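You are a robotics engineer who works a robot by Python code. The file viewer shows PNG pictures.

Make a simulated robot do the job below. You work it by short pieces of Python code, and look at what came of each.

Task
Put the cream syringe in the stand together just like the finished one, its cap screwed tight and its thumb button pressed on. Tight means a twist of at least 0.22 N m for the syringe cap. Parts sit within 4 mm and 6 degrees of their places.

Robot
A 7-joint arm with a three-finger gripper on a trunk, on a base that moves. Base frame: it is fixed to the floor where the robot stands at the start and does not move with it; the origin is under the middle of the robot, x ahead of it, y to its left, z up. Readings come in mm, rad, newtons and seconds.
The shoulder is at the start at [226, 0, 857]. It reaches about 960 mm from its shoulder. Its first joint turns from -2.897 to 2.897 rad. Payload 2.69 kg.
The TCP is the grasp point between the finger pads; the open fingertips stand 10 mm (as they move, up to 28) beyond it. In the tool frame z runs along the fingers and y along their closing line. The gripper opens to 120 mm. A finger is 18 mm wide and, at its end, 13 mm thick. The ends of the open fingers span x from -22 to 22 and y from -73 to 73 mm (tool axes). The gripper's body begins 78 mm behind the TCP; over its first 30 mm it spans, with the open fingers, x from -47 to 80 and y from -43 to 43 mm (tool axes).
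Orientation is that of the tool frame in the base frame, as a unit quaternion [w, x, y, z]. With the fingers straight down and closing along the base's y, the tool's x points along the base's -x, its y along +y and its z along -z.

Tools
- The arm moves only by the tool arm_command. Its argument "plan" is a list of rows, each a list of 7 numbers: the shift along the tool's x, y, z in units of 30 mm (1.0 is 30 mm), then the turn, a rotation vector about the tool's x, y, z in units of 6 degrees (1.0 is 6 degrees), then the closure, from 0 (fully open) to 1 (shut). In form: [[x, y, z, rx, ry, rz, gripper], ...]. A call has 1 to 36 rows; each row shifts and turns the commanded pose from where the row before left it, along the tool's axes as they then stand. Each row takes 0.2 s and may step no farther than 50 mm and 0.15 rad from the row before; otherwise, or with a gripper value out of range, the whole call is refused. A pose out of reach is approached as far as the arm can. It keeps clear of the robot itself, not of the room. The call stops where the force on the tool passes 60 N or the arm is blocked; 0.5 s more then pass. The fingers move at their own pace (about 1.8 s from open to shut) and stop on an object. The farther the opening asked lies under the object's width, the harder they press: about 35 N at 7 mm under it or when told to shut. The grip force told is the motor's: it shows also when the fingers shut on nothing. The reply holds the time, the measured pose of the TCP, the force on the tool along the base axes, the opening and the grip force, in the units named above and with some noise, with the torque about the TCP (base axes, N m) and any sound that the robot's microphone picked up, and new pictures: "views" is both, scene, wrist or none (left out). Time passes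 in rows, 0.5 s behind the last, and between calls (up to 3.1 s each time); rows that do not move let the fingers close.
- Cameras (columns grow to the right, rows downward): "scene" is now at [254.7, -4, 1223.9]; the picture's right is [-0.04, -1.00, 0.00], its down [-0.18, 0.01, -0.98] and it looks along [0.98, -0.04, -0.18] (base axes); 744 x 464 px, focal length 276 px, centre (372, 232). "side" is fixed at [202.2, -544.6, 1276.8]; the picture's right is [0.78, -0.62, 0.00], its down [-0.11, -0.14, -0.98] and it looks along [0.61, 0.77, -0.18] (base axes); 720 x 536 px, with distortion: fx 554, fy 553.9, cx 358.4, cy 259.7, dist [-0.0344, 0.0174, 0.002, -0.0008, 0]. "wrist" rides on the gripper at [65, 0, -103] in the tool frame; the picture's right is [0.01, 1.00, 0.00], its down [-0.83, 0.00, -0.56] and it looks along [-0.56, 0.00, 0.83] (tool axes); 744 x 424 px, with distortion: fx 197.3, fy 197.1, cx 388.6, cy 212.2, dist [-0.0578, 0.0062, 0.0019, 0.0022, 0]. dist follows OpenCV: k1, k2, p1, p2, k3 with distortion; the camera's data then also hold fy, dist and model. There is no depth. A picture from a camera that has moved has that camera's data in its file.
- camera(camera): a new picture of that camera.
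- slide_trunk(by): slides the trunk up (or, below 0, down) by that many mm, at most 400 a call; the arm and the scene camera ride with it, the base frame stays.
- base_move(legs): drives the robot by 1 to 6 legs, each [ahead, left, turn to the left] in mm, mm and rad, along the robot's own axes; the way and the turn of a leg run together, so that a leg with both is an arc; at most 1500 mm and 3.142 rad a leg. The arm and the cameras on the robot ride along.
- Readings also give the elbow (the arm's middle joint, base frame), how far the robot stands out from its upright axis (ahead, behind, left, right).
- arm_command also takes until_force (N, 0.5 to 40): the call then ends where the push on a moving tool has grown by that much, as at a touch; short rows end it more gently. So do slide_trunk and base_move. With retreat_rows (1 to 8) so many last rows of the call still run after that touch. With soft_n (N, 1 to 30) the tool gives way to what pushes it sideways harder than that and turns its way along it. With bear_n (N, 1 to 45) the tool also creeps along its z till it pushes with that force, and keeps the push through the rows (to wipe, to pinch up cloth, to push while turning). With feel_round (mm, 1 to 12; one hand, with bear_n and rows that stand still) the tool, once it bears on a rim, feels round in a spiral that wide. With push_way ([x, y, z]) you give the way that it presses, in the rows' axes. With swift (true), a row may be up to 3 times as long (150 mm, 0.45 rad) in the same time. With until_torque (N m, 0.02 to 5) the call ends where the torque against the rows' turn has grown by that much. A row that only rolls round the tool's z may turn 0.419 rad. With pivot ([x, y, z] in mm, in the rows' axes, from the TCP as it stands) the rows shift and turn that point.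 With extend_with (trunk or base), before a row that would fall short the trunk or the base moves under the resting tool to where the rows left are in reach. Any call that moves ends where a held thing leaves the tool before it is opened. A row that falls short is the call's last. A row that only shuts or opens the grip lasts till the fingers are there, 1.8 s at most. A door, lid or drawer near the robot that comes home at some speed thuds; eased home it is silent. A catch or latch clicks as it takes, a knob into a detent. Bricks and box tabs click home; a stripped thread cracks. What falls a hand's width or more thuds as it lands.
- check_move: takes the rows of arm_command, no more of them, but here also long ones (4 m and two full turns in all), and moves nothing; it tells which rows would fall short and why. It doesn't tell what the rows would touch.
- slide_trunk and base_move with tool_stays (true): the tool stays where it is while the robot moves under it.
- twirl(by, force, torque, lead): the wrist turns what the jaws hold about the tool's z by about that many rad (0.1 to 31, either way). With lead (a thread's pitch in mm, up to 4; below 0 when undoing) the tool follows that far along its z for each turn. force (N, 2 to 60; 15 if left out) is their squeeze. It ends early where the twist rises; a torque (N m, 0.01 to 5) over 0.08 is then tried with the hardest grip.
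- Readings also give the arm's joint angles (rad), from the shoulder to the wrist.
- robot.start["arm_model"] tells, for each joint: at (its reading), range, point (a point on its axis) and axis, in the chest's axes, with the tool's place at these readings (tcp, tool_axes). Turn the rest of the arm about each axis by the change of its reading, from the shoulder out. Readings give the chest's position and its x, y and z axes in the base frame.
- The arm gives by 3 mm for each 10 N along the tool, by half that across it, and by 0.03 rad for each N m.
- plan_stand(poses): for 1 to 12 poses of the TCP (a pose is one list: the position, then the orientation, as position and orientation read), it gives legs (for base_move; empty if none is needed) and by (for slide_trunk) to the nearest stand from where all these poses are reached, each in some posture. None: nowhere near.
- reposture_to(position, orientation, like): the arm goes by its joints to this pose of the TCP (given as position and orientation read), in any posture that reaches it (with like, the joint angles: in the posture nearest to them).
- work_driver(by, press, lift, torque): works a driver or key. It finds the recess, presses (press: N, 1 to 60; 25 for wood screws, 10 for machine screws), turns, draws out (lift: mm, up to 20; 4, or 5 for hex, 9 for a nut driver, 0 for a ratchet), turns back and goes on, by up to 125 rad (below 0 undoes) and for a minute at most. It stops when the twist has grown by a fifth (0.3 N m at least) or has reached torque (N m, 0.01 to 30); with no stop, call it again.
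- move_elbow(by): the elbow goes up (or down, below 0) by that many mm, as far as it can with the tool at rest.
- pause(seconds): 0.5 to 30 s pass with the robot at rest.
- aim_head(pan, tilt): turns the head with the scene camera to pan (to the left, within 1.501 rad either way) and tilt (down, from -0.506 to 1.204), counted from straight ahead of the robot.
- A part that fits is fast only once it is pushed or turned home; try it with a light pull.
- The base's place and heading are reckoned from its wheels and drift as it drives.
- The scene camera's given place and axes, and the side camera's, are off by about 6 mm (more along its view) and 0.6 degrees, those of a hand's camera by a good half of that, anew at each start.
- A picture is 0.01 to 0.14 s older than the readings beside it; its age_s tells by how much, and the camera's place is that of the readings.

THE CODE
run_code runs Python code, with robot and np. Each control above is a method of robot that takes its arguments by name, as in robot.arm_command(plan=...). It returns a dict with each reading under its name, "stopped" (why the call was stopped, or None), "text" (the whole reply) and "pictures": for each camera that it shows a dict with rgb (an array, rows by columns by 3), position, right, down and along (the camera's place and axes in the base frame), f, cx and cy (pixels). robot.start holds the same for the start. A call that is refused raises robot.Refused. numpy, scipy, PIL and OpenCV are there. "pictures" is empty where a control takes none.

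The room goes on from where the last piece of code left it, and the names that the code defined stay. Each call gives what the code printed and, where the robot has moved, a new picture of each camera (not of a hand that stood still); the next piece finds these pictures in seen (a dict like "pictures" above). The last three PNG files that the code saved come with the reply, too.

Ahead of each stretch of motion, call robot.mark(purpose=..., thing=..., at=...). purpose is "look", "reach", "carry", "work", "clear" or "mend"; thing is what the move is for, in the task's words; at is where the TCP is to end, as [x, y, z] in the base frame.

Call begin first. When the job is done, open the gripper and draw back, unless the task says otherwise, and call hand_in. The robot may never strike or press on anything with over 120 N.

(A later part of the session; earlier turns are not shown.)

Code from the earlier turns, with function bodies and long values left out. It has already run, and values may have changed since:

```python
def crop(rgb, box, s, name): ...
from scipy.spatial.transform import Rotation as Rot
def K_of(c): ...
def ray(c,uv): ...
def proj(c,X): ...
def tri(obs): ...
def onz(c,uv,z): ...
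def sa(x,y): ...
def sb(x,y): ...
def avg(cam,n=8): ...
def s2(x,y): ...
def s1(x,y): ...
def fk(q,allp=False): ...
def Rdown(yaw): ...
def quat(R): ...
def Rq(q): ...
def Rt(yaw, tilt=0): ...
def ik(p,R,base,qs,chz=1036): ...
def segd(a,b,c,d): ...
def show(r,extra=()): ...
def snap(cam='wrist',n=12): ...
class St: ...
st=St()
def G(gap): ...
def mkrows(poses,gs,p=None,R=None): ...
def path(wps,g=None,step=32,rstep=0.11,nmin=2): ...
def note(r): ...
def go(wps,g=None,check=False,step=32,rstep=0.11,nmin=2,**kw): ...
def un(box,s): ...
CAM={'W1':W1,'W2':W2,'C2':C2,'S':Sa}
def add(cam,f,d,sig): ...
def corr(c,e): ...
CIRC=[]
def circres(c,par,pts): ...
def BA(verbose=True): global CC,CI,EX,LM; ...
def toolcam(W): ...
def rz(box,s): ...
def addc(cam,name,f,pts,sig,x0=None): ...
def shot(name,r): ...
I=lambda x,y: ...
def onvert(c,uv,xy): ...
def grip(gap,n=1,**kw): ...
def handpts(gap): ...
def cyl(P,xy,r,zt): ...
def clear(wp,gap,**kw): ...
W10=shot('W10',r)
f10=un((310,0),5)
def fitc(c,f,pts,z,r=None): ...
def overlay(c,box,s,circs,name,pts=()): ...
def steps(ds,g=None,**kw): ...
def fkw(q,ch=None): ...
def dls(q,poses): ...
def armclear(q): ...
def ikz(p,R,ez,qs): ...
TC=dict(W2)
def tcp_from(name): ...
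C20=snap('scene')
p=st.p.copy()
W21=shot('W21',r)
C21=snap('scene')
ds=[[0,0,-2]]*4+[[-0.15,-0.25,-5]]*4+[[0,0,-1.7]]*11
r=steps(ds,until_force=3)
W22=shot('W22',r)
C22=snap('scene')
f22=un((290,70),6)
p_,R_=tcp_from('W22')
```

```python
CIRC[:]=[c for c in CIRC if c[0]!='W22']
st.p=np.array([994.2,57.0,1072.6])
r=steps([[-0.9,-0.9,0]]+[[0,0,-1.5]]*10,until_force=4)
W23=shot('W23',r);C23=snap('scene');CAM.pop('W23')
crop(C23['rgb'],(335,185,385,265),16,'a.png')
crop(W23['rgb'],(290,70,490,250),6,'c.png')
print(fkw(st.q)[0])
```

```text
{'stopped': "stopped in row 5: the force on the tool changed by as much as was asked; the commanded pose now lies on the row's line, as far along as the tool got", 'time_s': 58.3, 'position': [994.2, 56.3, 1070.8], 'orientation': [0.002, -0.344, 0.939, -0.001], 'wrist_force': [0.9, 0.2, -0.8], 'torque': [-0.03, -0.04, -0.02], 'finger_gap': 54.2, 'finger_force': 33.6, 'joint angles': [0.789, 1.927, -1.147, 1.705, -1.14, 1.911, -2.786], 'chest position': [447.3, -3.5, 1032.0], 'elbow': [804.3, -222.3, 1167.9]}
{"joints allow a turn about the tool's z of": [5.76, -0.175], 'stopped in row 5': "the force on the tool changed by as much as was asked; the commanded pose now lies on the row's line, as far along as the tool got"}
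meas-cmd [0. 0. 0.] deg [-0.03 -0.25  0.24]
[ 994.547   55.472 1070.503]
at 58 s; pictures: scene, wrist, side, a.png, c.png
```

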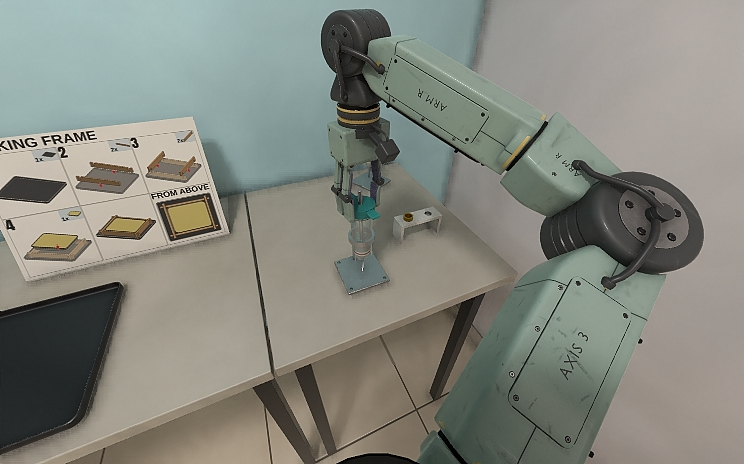

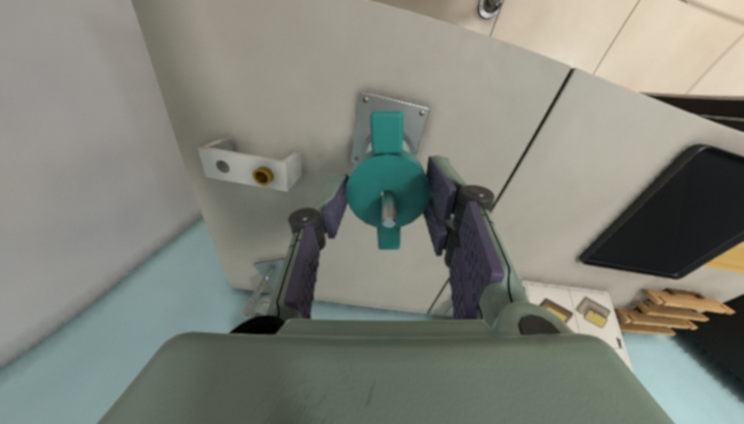

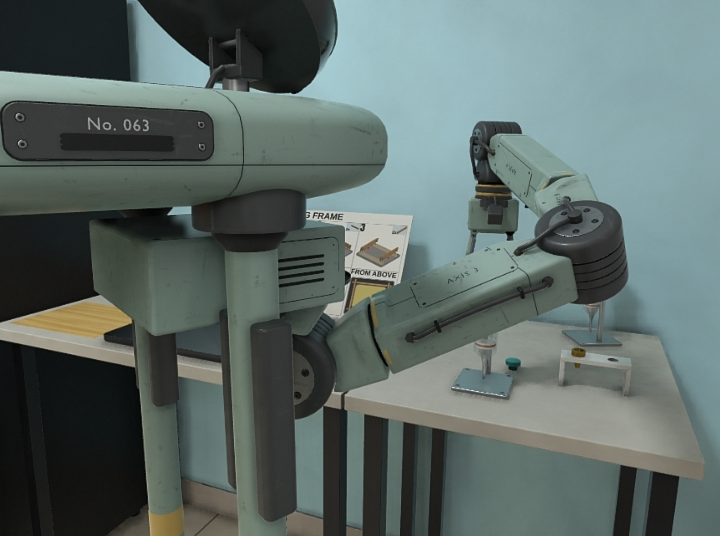

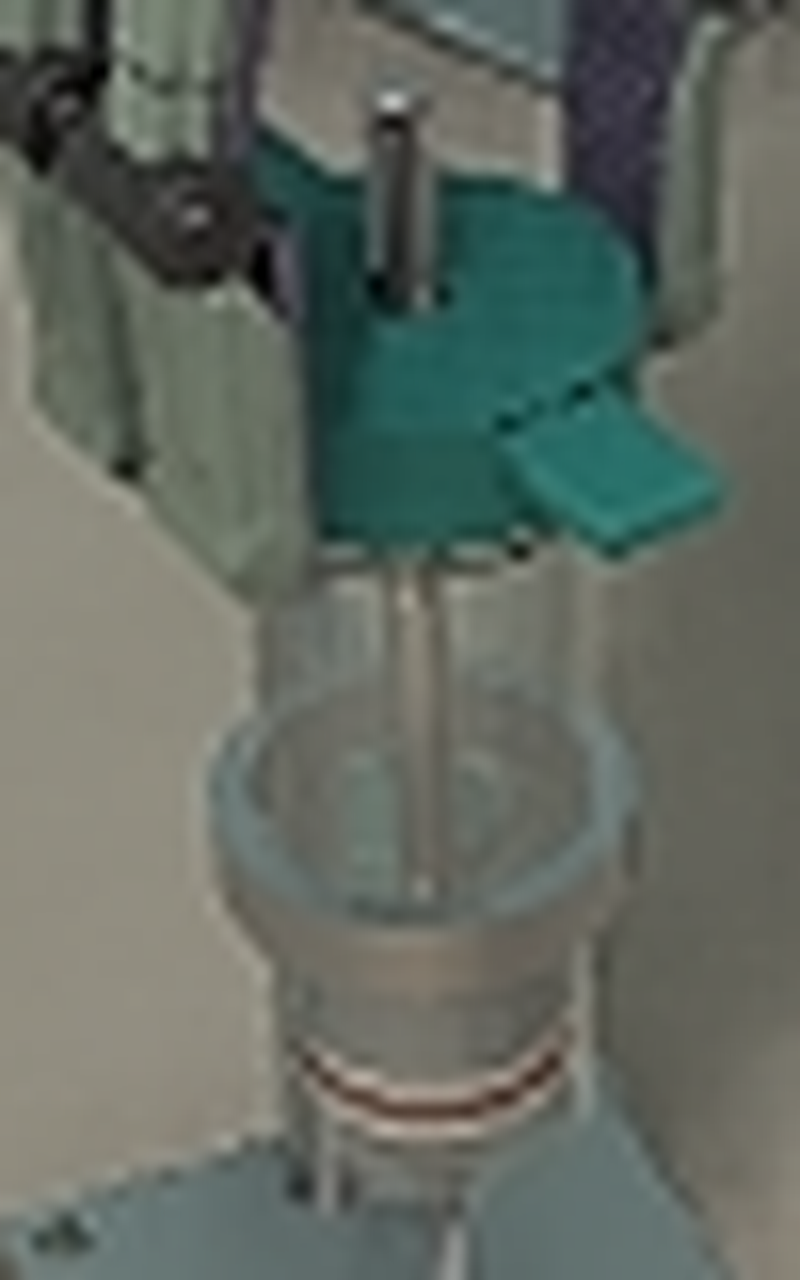

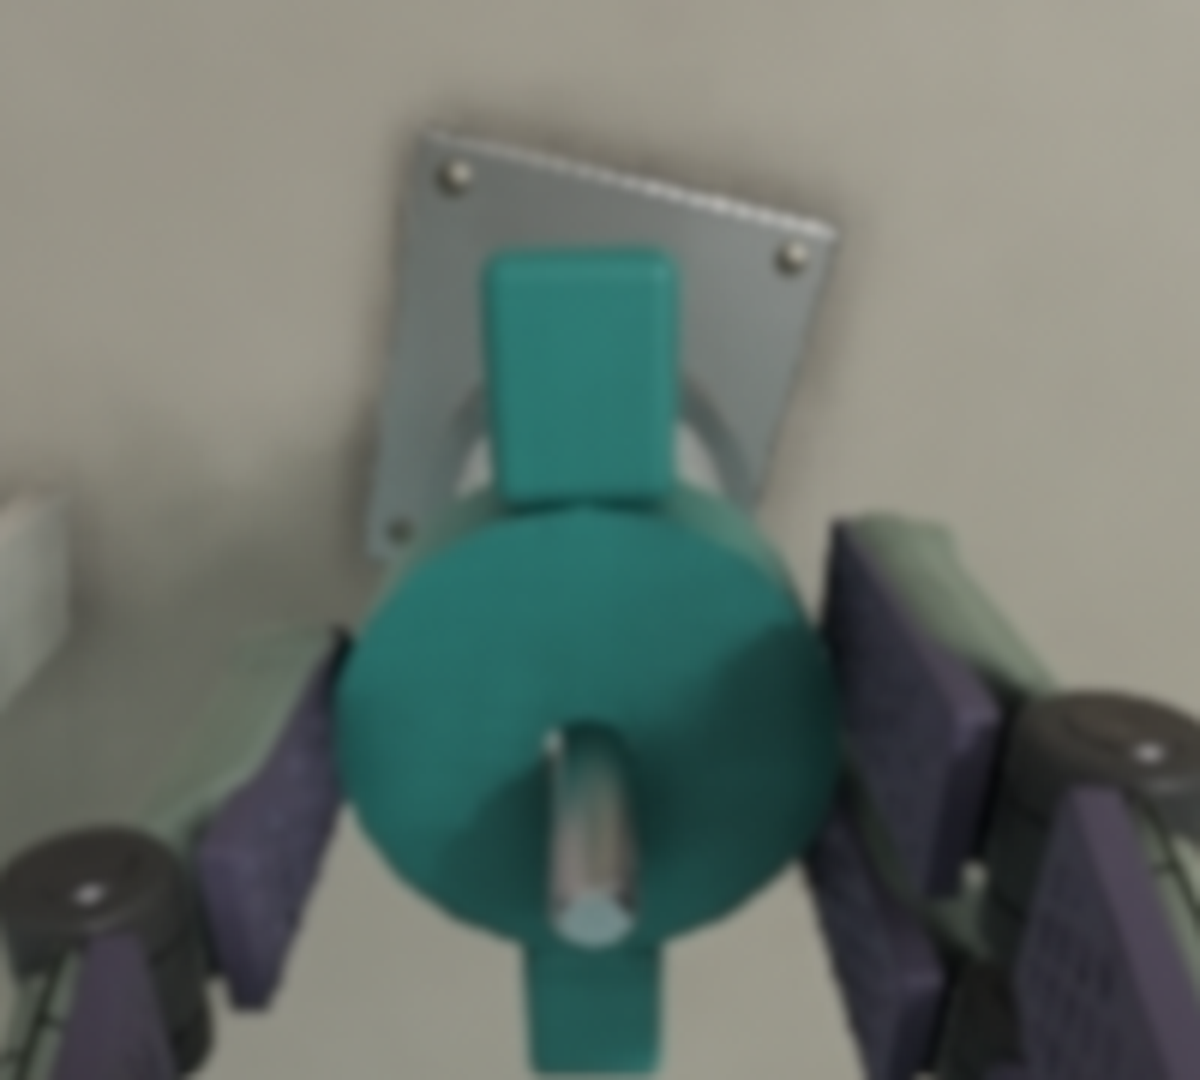

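```python
ax=np.array([993.7,56.3]);u20=np.array([np.cos(np.radians(20)),np.sin(np.radians(20))])
for n,(v,r_) in {'lip':(712,21.5),'t1':(675,23),'t2':(652,23),'t3':(628,23),'ringtop':(250,27)}.items(): print('W15',n,onvert(CC['W15'],f10(393,v),ax-r_*u20))
for n,(v,r_) in {'lip':(660,21.5),'t1':(625,23),'t2':(602,23),'t3':(580,23),'ringtop':(209,27)}.items(): print('W13',n,onvert(CC['W13'],f10(383,v),ax-r_*u20))
fb,_=tri([(CC['S'],s1(385,85)),(CC['C2'],un((340,100),12)(348,138)),(CC['W2'],un((510,185),7)(1090,985))]);print('finished button top',fb,_)
for n,uv in {'tip':(321,820),'pistontop':(343,570),'captop':(373,242),'capbot':(368,293),'btnbot':(381,143),'ring':(350,462)}.items(): print('fin',n,onvert(CC['S'],s1(*uv),fb[:2]))
x,y=fb[:2]
overlay(CC['S'],(565,230,630,340),10,[((x,y,1050,27.5),(255,0,0)),((x,y,1033.5,27.5),(255,255,0)),((x,y,984.3,26.8),(0,0,255))],'a.png')
crop(W10['rgb'],(500,200,680,310),7,'b.png')
overlay(CC['W10'],(500,200,680,310),7,[((993.7,56.3,1046,21.5),(255,0,0))],'c.png')
```

```text
W15 lip [ 973.408   49.191 1045.997]
W15 t1 [ 972.009   48.65  1042.246]
W15 t2 [ 972.016   48.63  1039.316]
W15 t3 [ 972.024   48.609 1036.217]
W15 ringtop [968.412  46.831 985.214]
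W13 lip [ 973.311   49.481 1045.644]
W13 t1 [ 971.907   48.953 1042.153]
W13 t2 [ 971.915   48.929 1039.159]
W13 t3 [ 971.924   48.905 1036.254]
W13 ringtop [968.321  47.088 985.143]
finished button top [1423.543   79.758 1094.798] [1.2, 0.8, 1.9]
fin tip [1423.867   79.124  873.076]
fin pistontop [1423.693   79.464  949.664]
fin captop [1423.677   79.495 1047.718]
fin capbot [1423.634   79.58  1032.641]
fin btnbot [1423.559   79.726 1076.765]
fin ring [1423.325   80.184  982.167]
at 58 s; pictures: a.png, b.png, c.png
```

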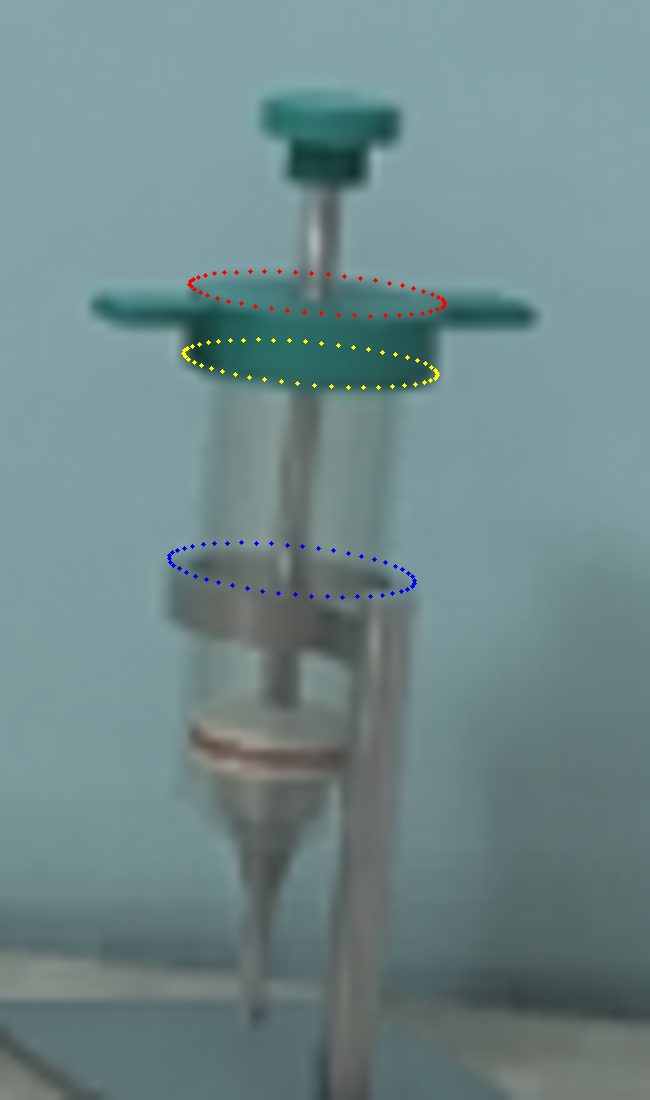

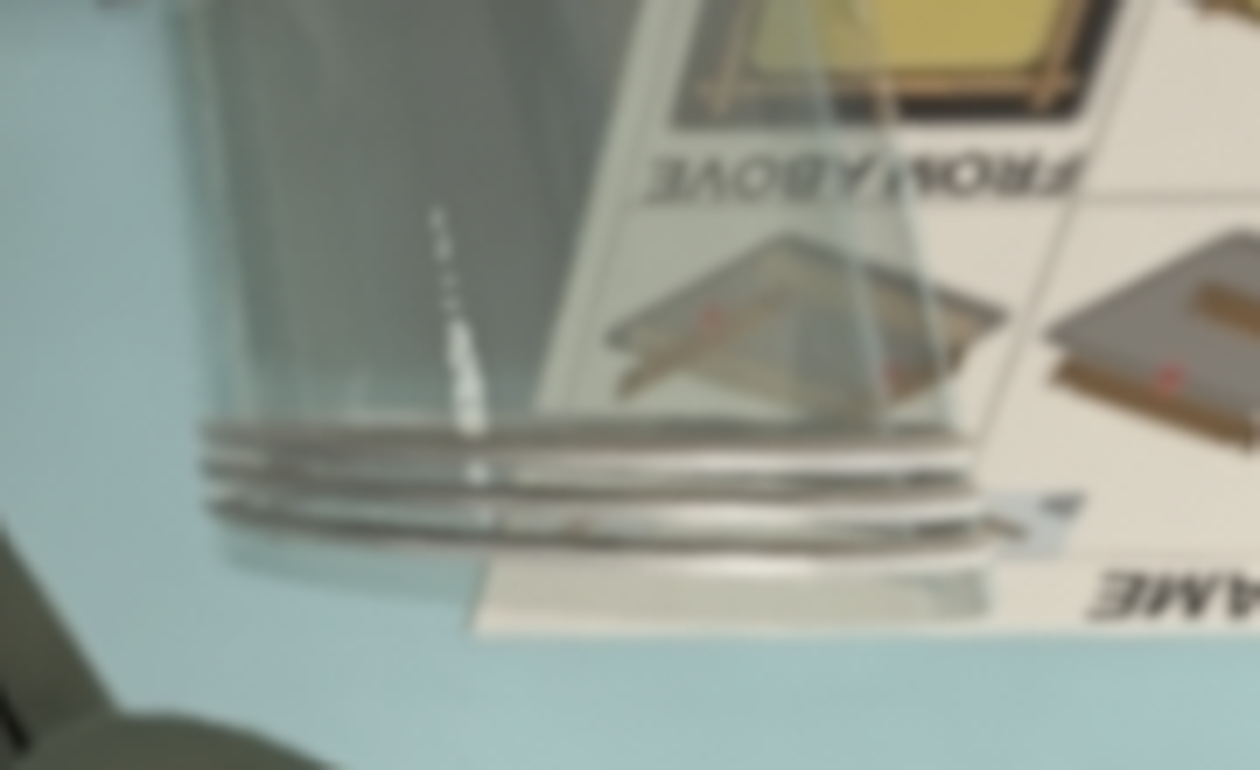

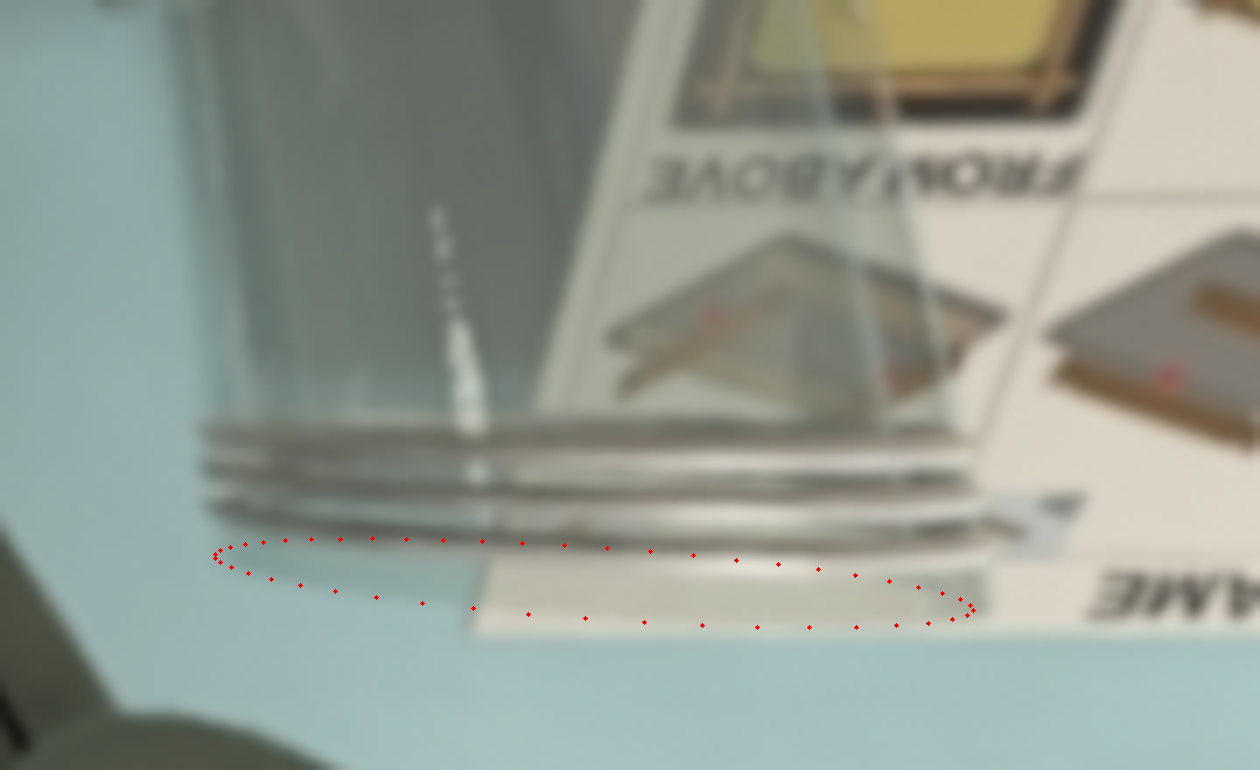

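```python
robot.mark(purpose='work',thing='seat the syringe cap on the barrel neck',at=[994,56,1063])
r=robot.arm_command(plan=[[0,0,0,0,0,0,1.0]]*3,bear_n=9,feel_round=3);st.p=np.array(r['position']);note(r);print(r['text'])
W24=shot('W24',r);C24=snap('scene');CAM.pop('W24')
crop(C24['rgb'],(335,185,385,265),16,'a.png')
crop(W24['rgb'],(290,70,490,270),5,'c.png')
print(fkw(st.q)[0])
```

```text
{'stopped': 'stopped in row 3: it sank and bears again, or is held from two sides; the commanded pose is now the measured one', 'time_s': 65.0, 'position': [994.5, 56.5, 1070.5], 'orientation': [-0.006, -0.353, 0.935, -0.003], 'wrist_force': [-1.6, -4.0, 2.6], 'torque': [-0.03, 0.05, -0.04], 'finger_gap': 54.2, 'finger_force': 33.3, 'joint angles': [0.775, 1.922, -1.148, 1.691, -1.14, 1.929, -2.803], 'chest position': [447.2, -3.7, 1031.9], 'elbow': [806.0, -215.9, 1168.6]}
{'mean force': [0.14, -1.53, 7.67], "joints allow a turn about the tool's z of": [5.934, -0.175], 'the tool went since the first touch': [0.4, 0.2, -0.2], 'stopped in row 3': 'it sank and bears again, or is held from two sides; the commanded pose is now the measured one'}
meas-cmd [0. 0. 0.] deg [-0.56  0.53  1.37]
time_s: 65.0
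position: [994.5, 56.5, 1070.5]
orientation: [-0.006, -0.353, 0.935, -0.003]
wrist_force: [-1.6, -4.0, 2.6]
mean force: [0.14, -1.53, 7.67]
torque: [-0.03, 0.05, -0.04]
finger_gap: 54.2
finger_force: 33.3
joint angles: [0.775, 1.922, -1.148, 1.691, -1.14, 1.929, -2.803]
elbow: [806.0, -215.9, 1168.6]
joints allow a turn about the tool's z of: [5.934, -0.175]
the tool went since the first touch: [0.4, 0.2, -0.2]
trunk travel left (down, up): [-609.0, 4.0]
robot x, y, heading: [321.8, -0.5, -0.008]
stands out: [725.0, 306.0, 306.0, 306.0]
chest position: [447.2, -3.7, 1031.9]
chest axes: [[1.0, -0.0096, 0.0003], [0.0096, 1.0, 0.0004], [-0.0003, -0.0004, 1.0]]
head pan, tilt: [0.101, 0.7]
stopped in row 3: it sank and bears again, or is held from two sides; the commanded pose is now the measured one
[ 994.907   56.008 1070.531]
at 65 s; pictures: scene, wrist, side, a.png, c.png
```

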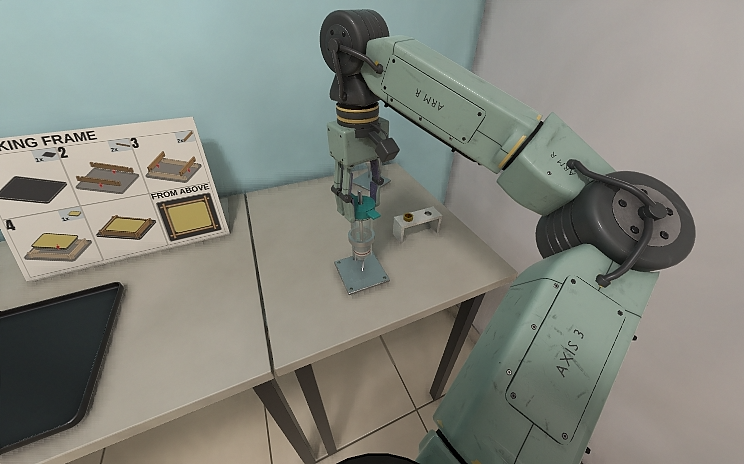

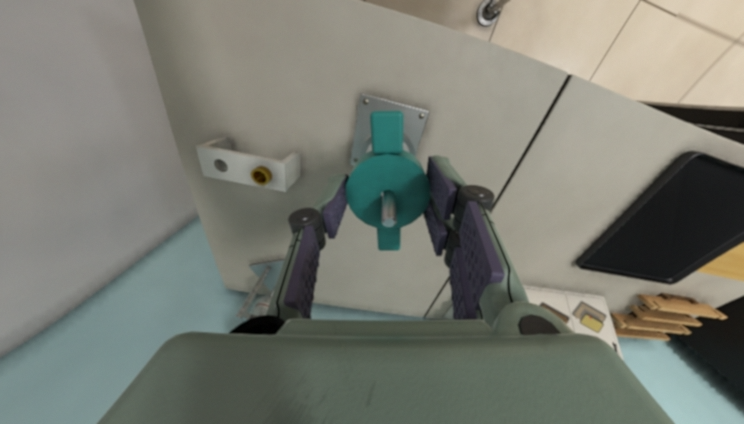

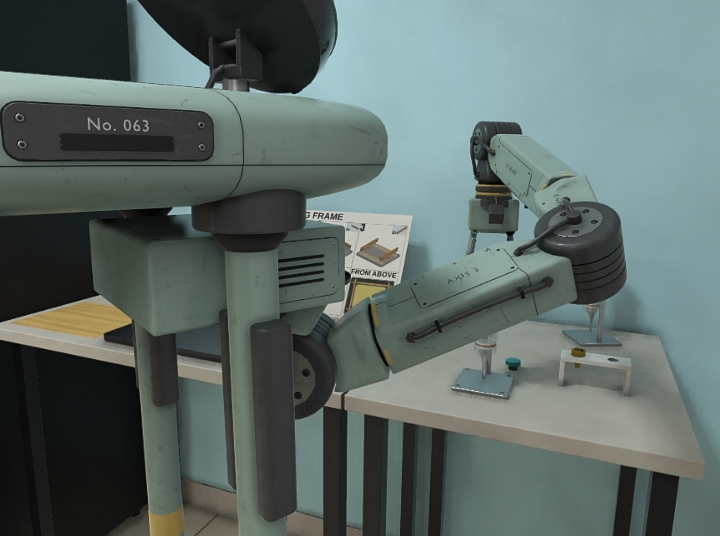

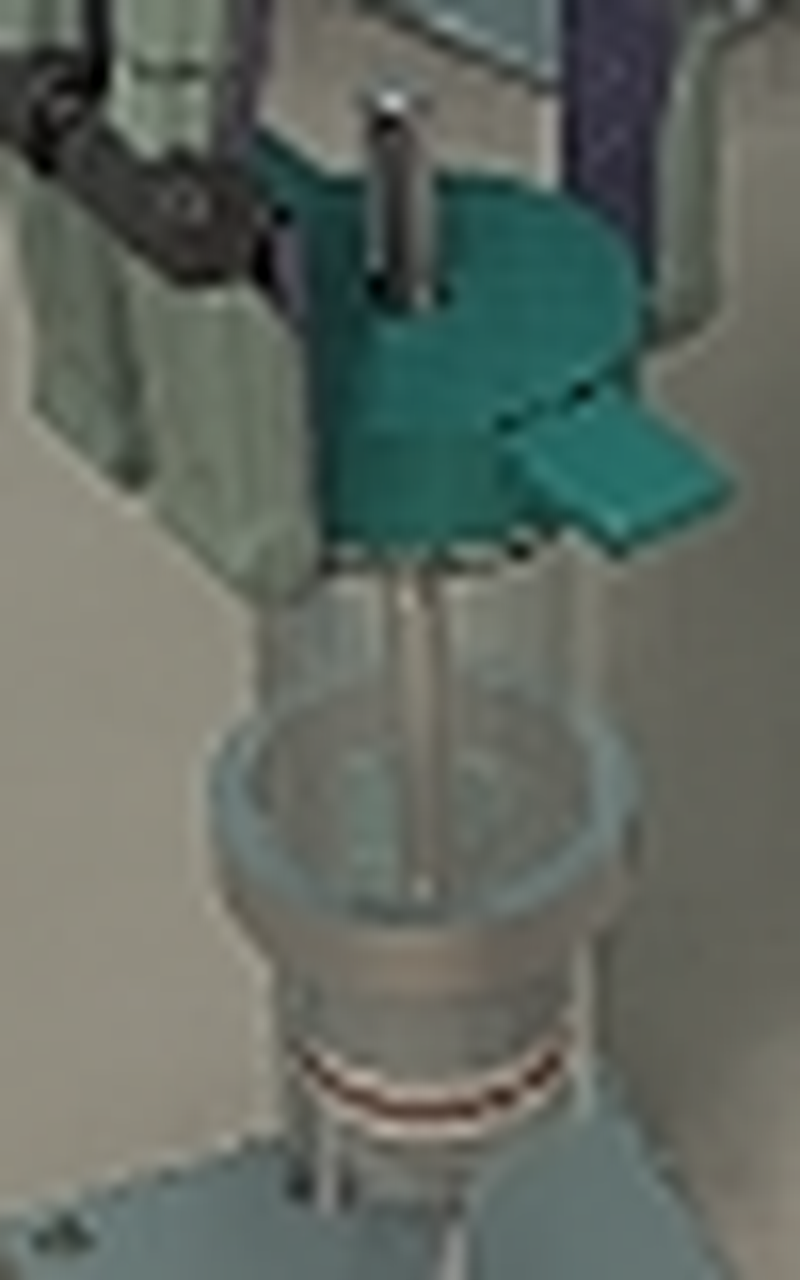

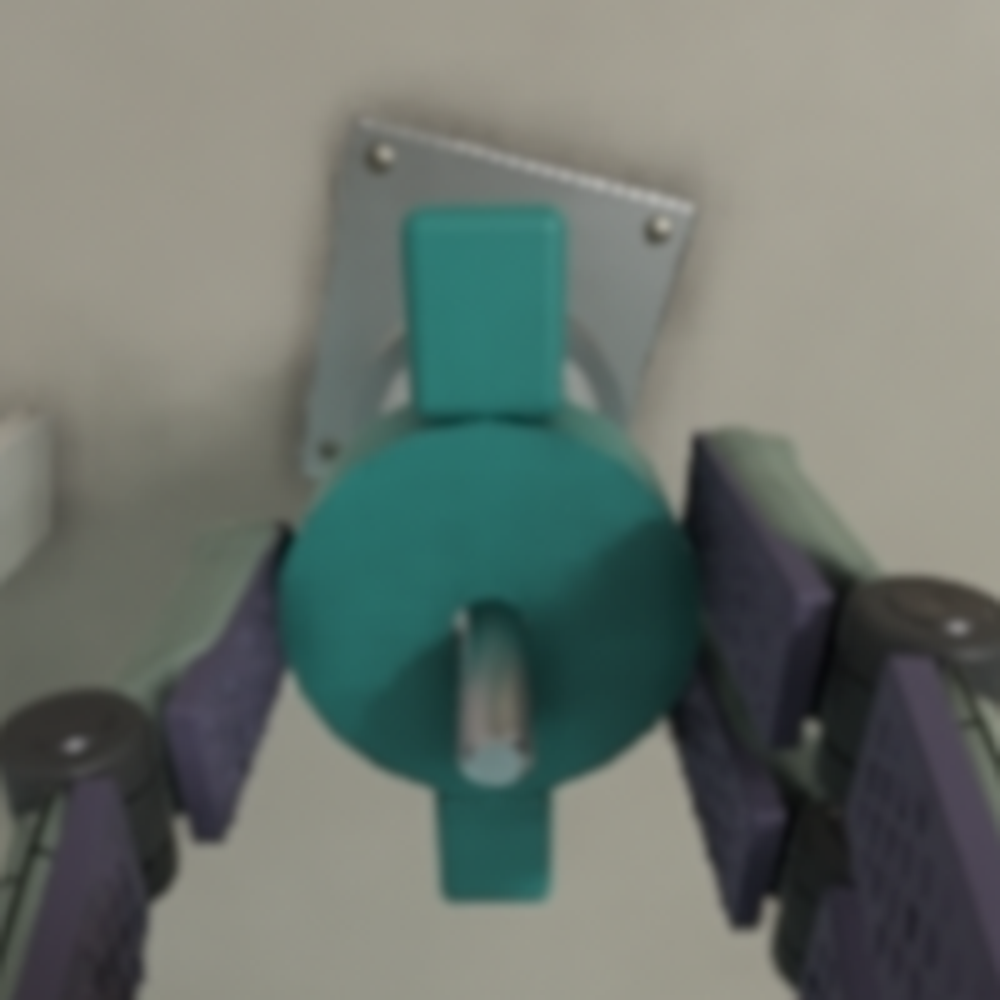

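```python
st.R=Rq(r['orientation']);yaw=41.3
robot.mark(purpose='work',thing='screw the syringe cap tight',at=[994,56,1059])
def turn(angs,pre=(),**kw):
    rows=list(pre)+[[0,0,0,0,0,float(a/np.radians(6)),1.0] for a in angs]
    r=robot.arm_command(plan=rows,**kw)
    st.R=st.R@Rot.from_euler('z',sum(angs)).as_matrix();st.p=np.array(r['position']);note(r)
    R=st.mR;print('yaw',np.degrees(np.arctan2(-R[1,0],-R[0,0])).round(1),'z axis',R[:,2],'fk',fkw(st.q)[0]);return r
pre=mkrows([(st.p+[-0.2,-0.3,0],Rt(yaw))],[1.0]);st.R=Rt(yaw)
r=turn([0.12]+[0.22]*9,pre=pre,bear_n=5,until_torque=0.25)
C25=snap('scene');W25=snap()
crop(C25['rgb'],(325,175,395,265),13,'a.png')
```

```text
{'stopped': None, 'time_s': 68.1, 'position': [992.9, 55.6, 1068.5], 'orientation': [-0.002, 0.637, 0.771, 0.001], 'wrist_force': [-4.8, -3.6, 7.4], 'torque': [-0.03, -0.02, 0.03], 'finger_gap': 54.2, 'finger_force': 33.2, 'joint angles': [0.885, 2.182, -1.344, 1.705, -0.929, 1.676, -0.845], 'chest position': [447.3, -4.8, 1031.6], 'elbow': [753.0, -211.8, 1245.3]}
{"joints allow a turn about the tool's z of": [3.84, -2.269]}
meas-cmd [0. 0. 0.] deg [ 0.23  0.1  -0.11]
yaw -79.1 z axis [-0.002  0.004 -1.   ] fk [ 994.215   54.831 1068.314]
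at 68 s; pictures: scene, wrist, side, a.png
```

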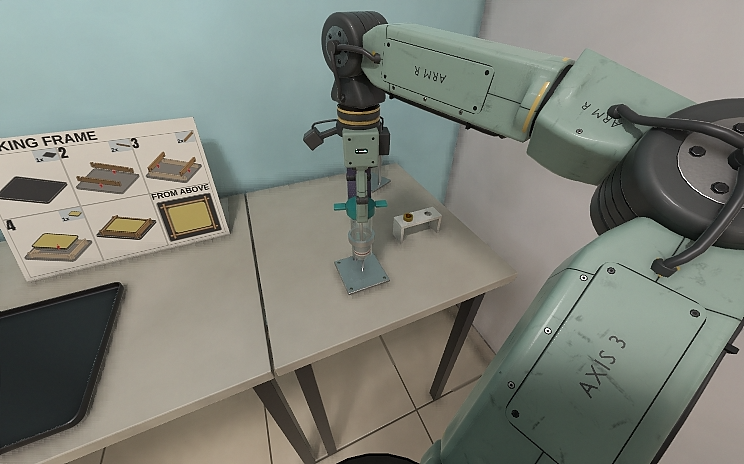

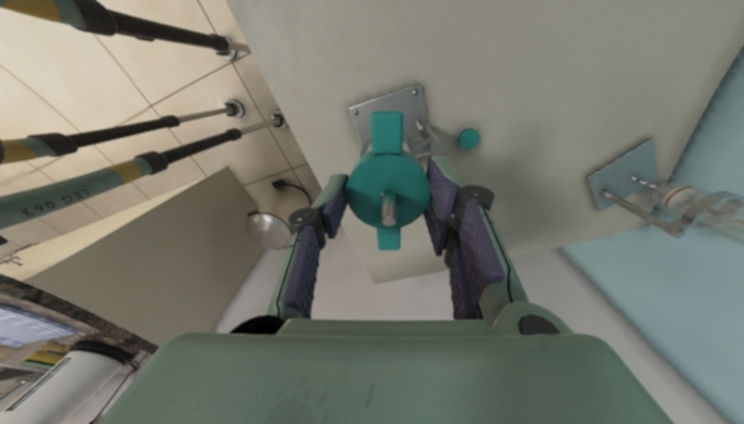

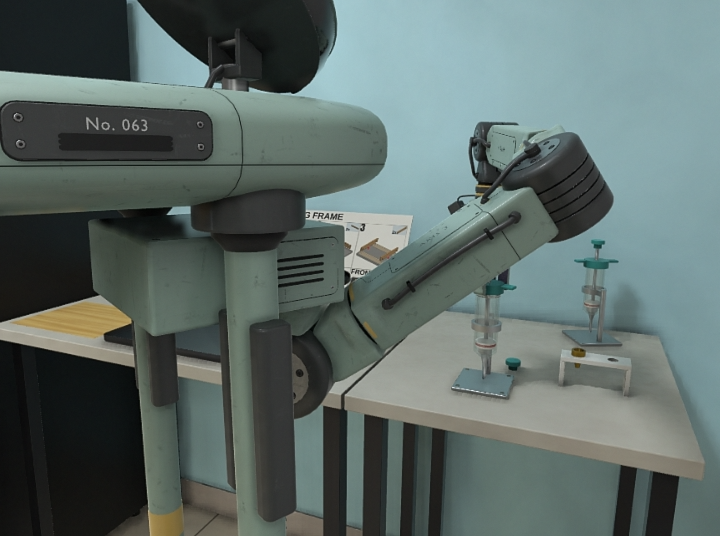

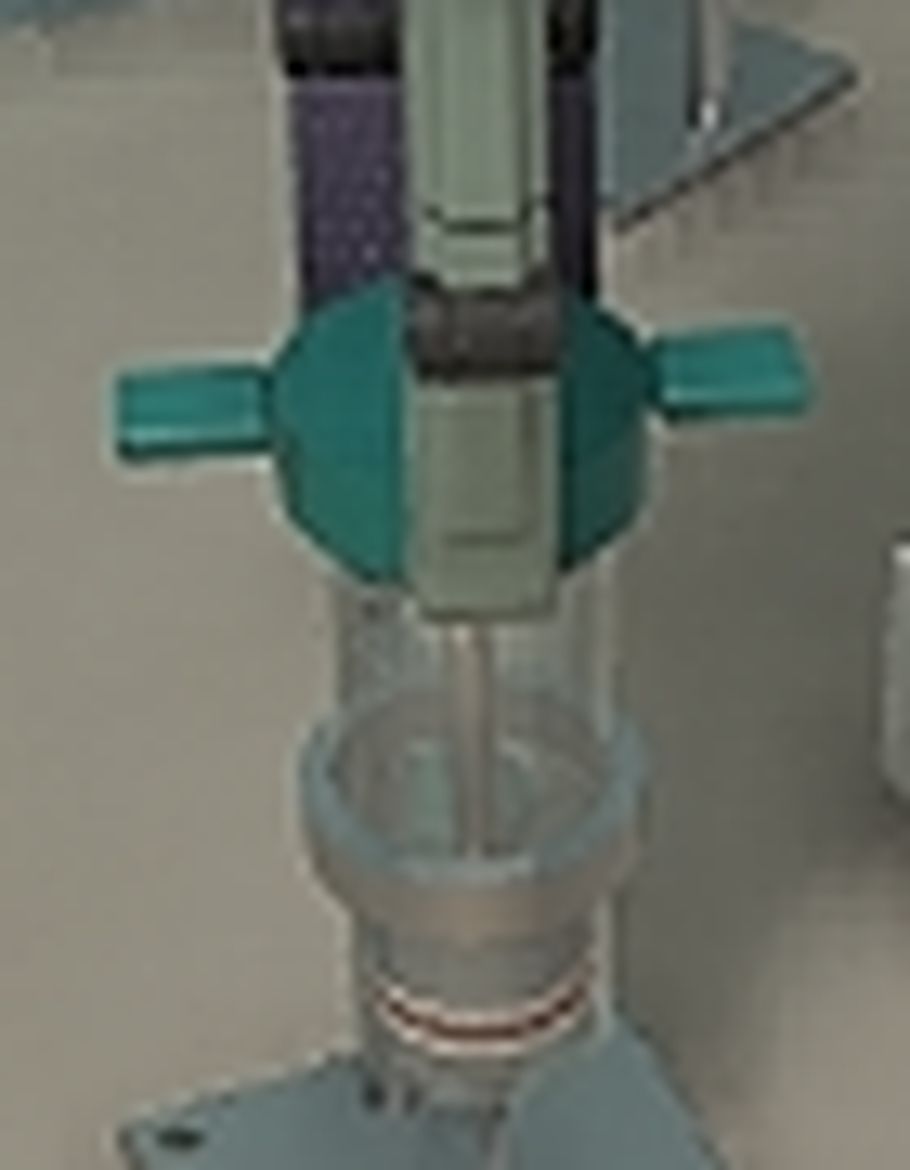

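```python
S25=snap('side')
pre=mkrows([(st.p+[-0.6,-0.5,0],st.R)],[1.0])
r=turn([0.12]+[0.2]*17+[0.12],pre=pre,bear_n=4,until_torque=0.25)
C26=snap('scene');W26=snap();S26=snap('side')
crop(C26['rgb'],(325,175,395,265),13,'a.png')
crop(S26['rgb'],(440,230,640,400),6,'b.png')
crop(np.hstack([W['rgb'][180:260,360:420] for W in (W24,W25,W26)]),(0,0,180,80),8,'c.png')
```

```text
{'stopped': None, 'time_s': 72.5, 'position': [994.4, 56.2, 1067.5], 'orientation': [0.003, -0.59, 0.807, 0.0], 'wrist_force': [1.0, 0.4, 2.4], 'torque': [-0.07, 0.07, 0.04], 'finger_gap': 54.2, 'finger_force': 33.3, 'joint angles': [0.888, 2.182, -1.344, 1.71, -0.932, 1.669, 2.798], 'chest position': [447.8, -4.6, 1031.4], 'elbow': [753.0, -212.0, 1241.3]}
{"joints allow a turn about the tool's z of": [0.175, -5.934]}
meas-cmd [0. 0. 0.] deg [ 0.2  -0.28 -0.08]
yaw 72.3 z axis [ 0.005  0.004 -1.   ] fk [ 995.135   55.125 1067.066]
at 73 s; pictures: scene, wrist, side, a.png, b.png, c.png
```

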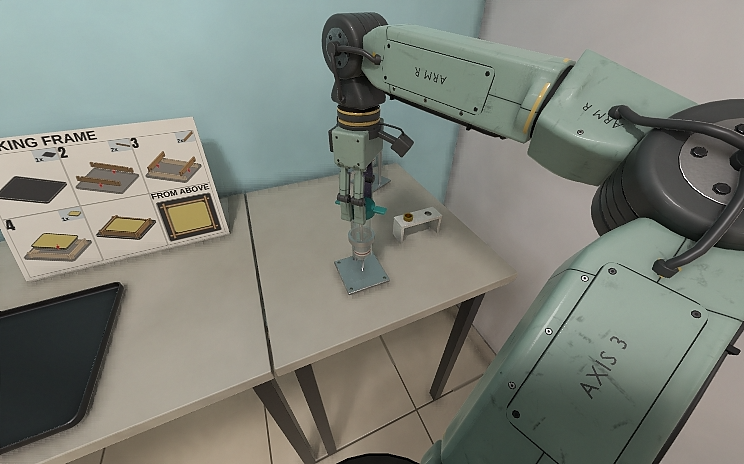

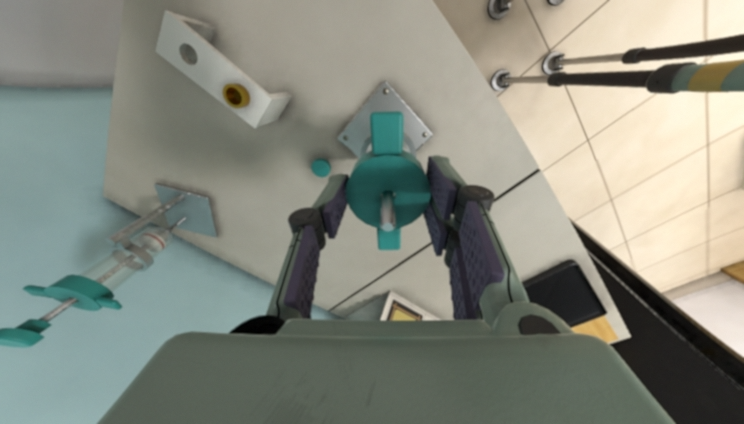

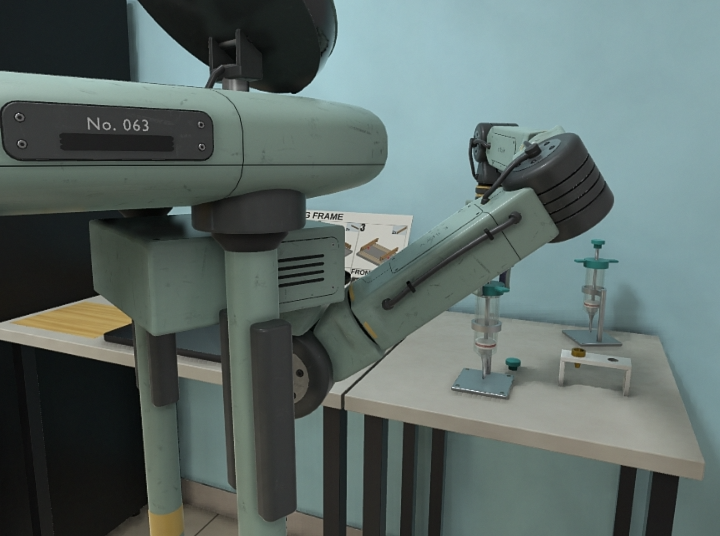

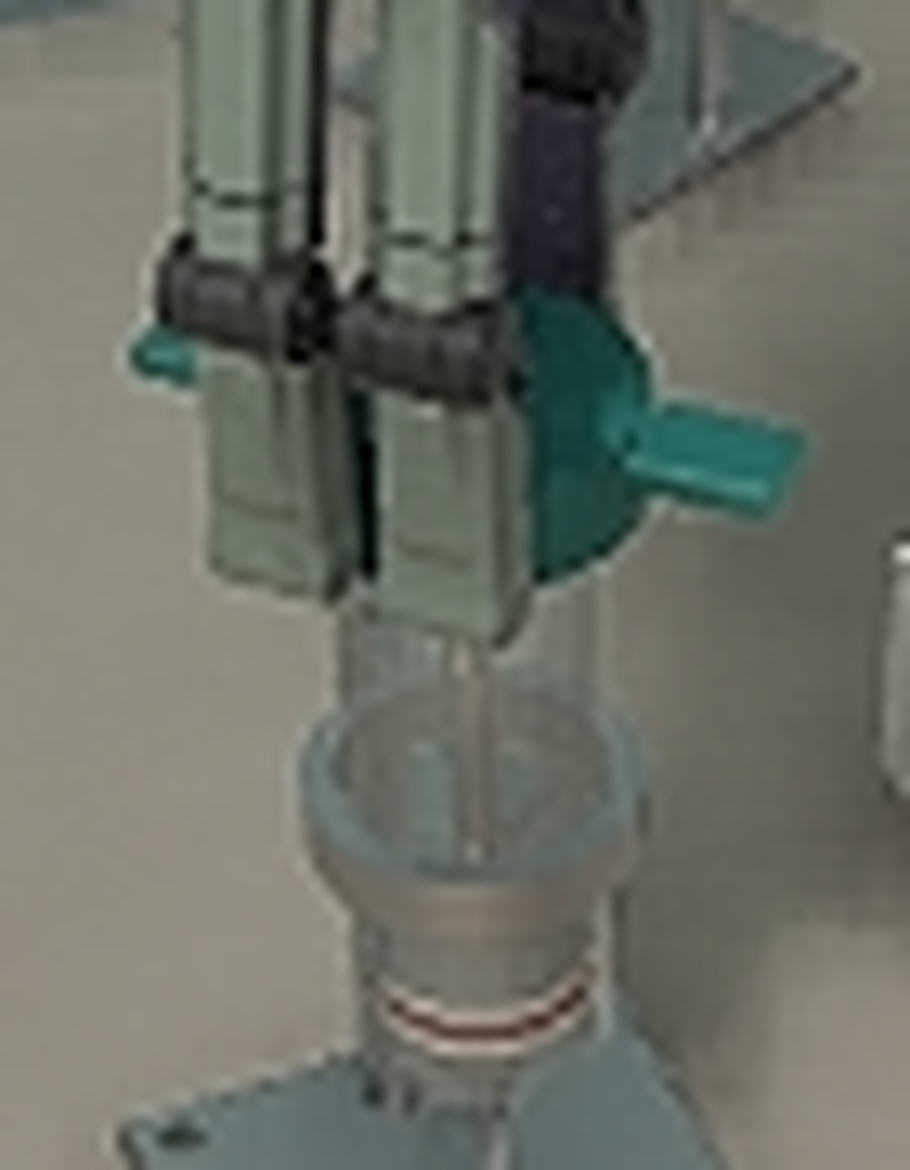

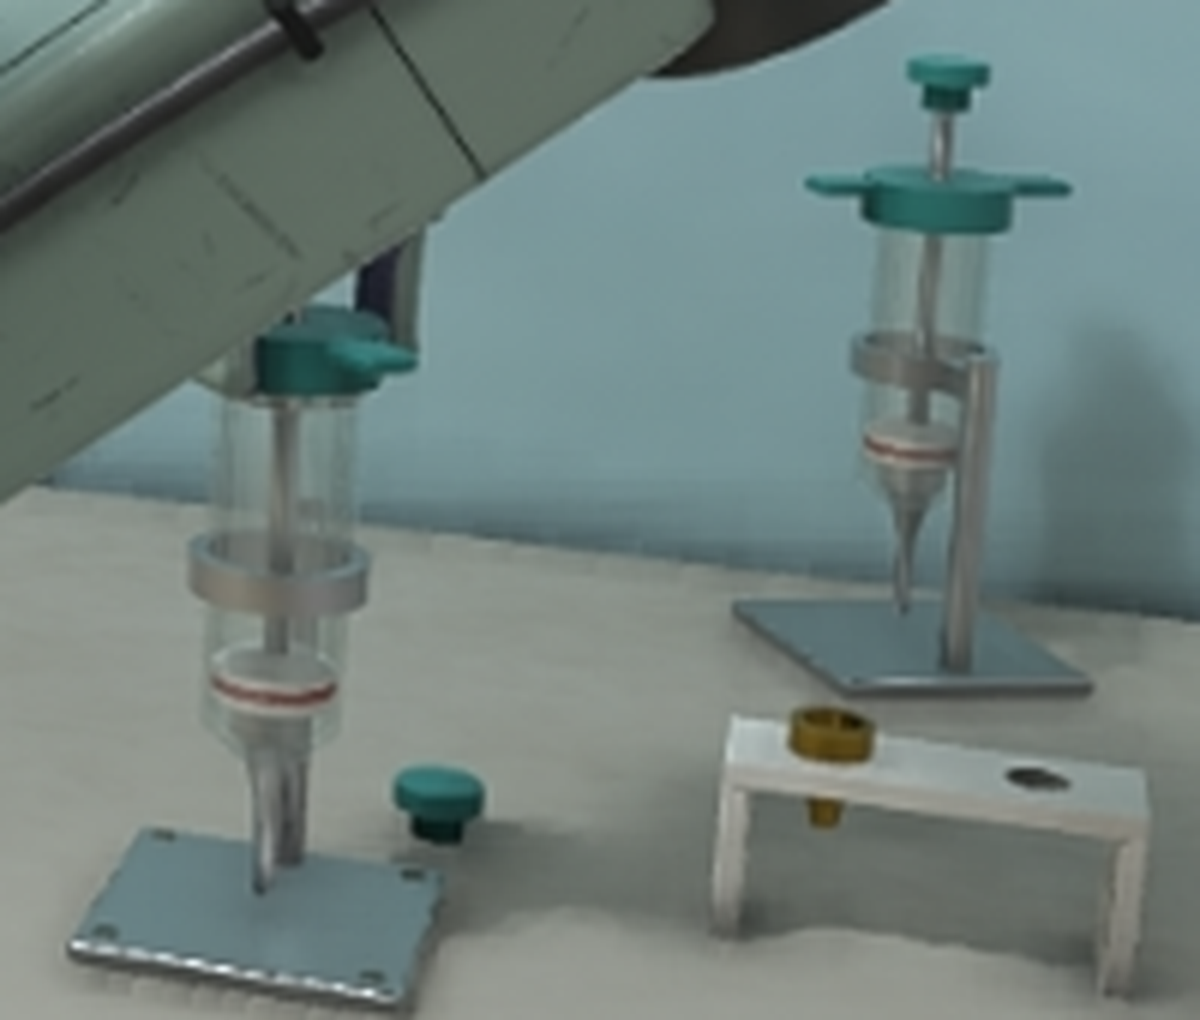

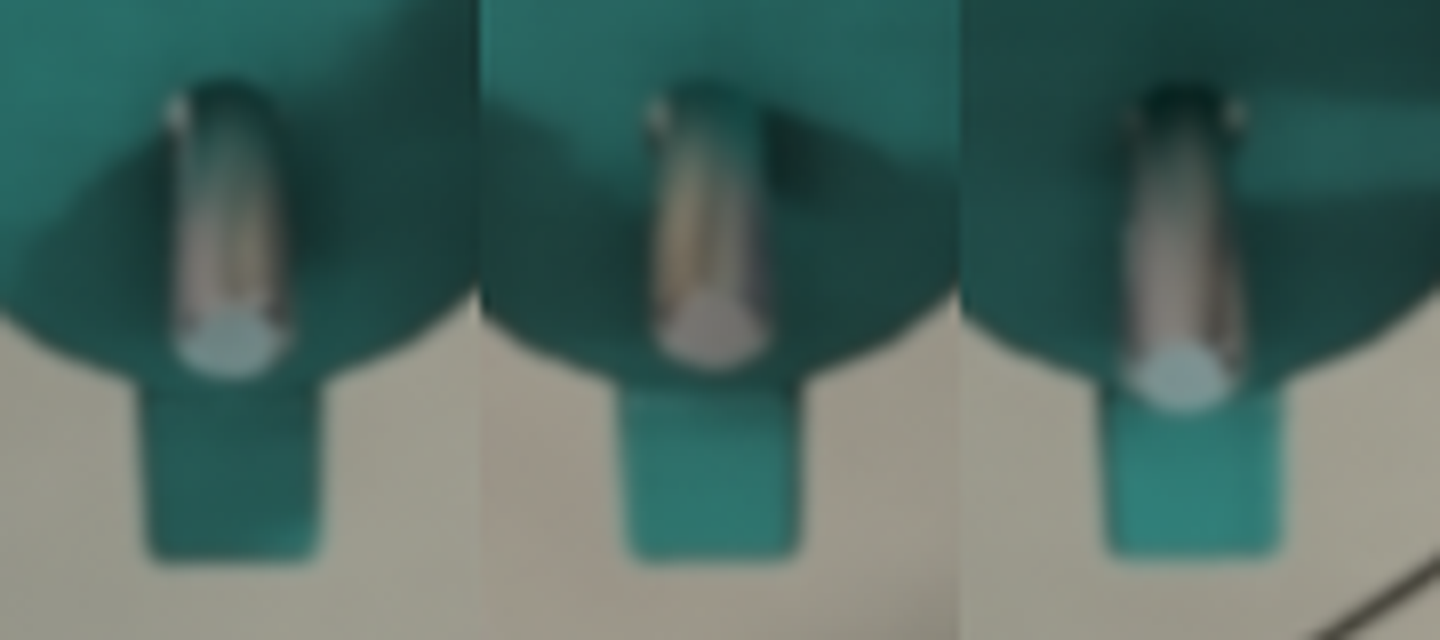

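```python
U=np.radians(6)
def regrip_rows(back,fwd=0.0):
    n=int(np.ceil(back/0.415))
    rows=([[0,0,0,0,0,float(fwd/U),1.0]] if fwd else [])+[[0,0,0,0,0,0,G(113)]]+[[0,0,0,0,0,float(-back/n/U),G(113)]]*n
    return rows
rows=regrip_rows(5.86,0.14)
print(robot.check_move(plan=rows)['text'])
```

```text
every row is in reach
at 73 s; pictures: scene, wrist, side
```

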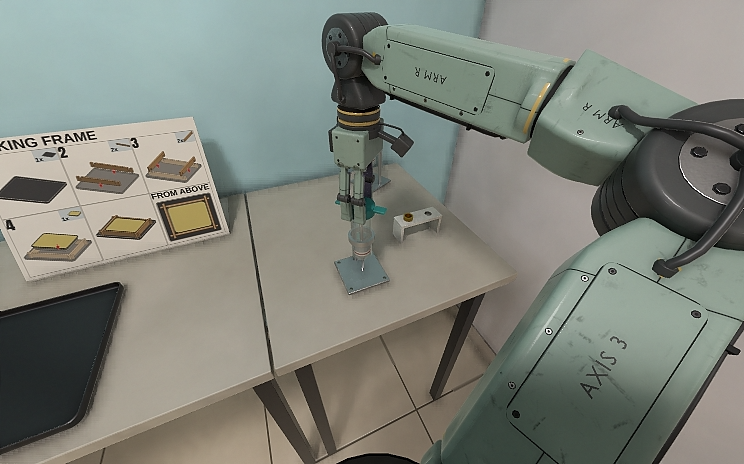

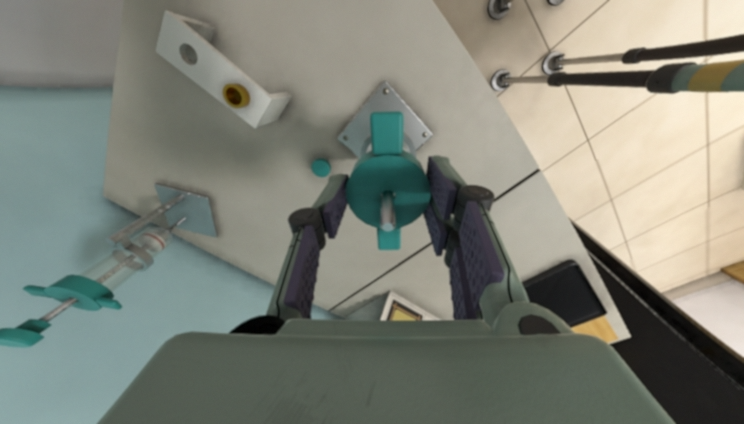

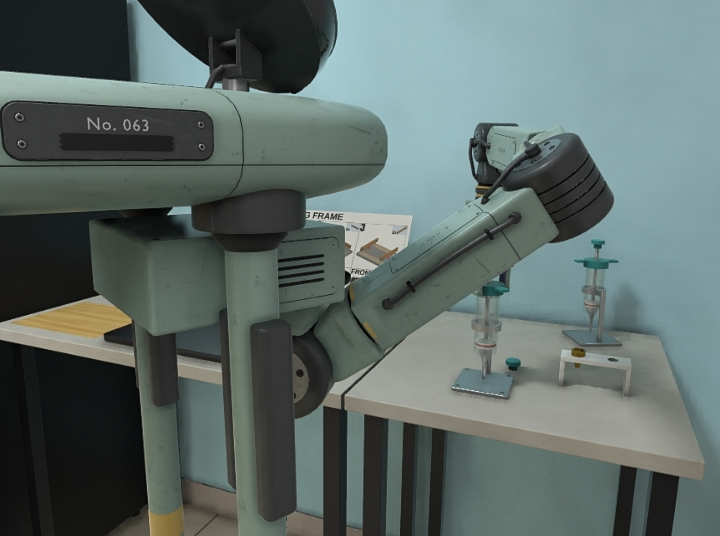

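```python
robot.mark(purpose='work',thing='screw the syringe cap tight (new grip for the next stroke)',at=[994,56,1067])
r=robot.arm_command(plan=rows);st.R=st.R@Rot.from_euler('z',0.14-5.86).as_matrix();note(r)
print(fkw(st.q)[0])
W27=snap();S27=snap('side')
crop(W27['rgb'],(270,90,510,280),5,'a.png')
crop(S27['rgb'],(440,230,640,400),6,'b.png')
```

```text
{'stopped': None, 'time_s': 77.1, 'position': [995.2, 56.6, 1066.1], 'orientation': [0.0, -0.344, 0.939, 0.002], 'wrist_force': [-0.2, -0.2, -0.5], 'torque': [-0.03, 0.02, 0.02], 'finger_gap': 112.7, 'finger_force': 0.2, 'joint angles': [0.763, 1.869, -1.114, 1.709, -1.182, 1.957, -2.759], 'chest position': [447.5, -3.5, 1032.0], 'elbow': [814.9, -219.9, 1154.1]}
{"joints allow a turn about the tool's z of": [5.76, -0.175]}
meas-cmd [ 0.8  0.4 -1.4] deg [0.22 0.08 0.09]
[ 995.23    56.101 1065.373]
at 77 s; pictures: scene, wrist, side, a.png, b.png
```

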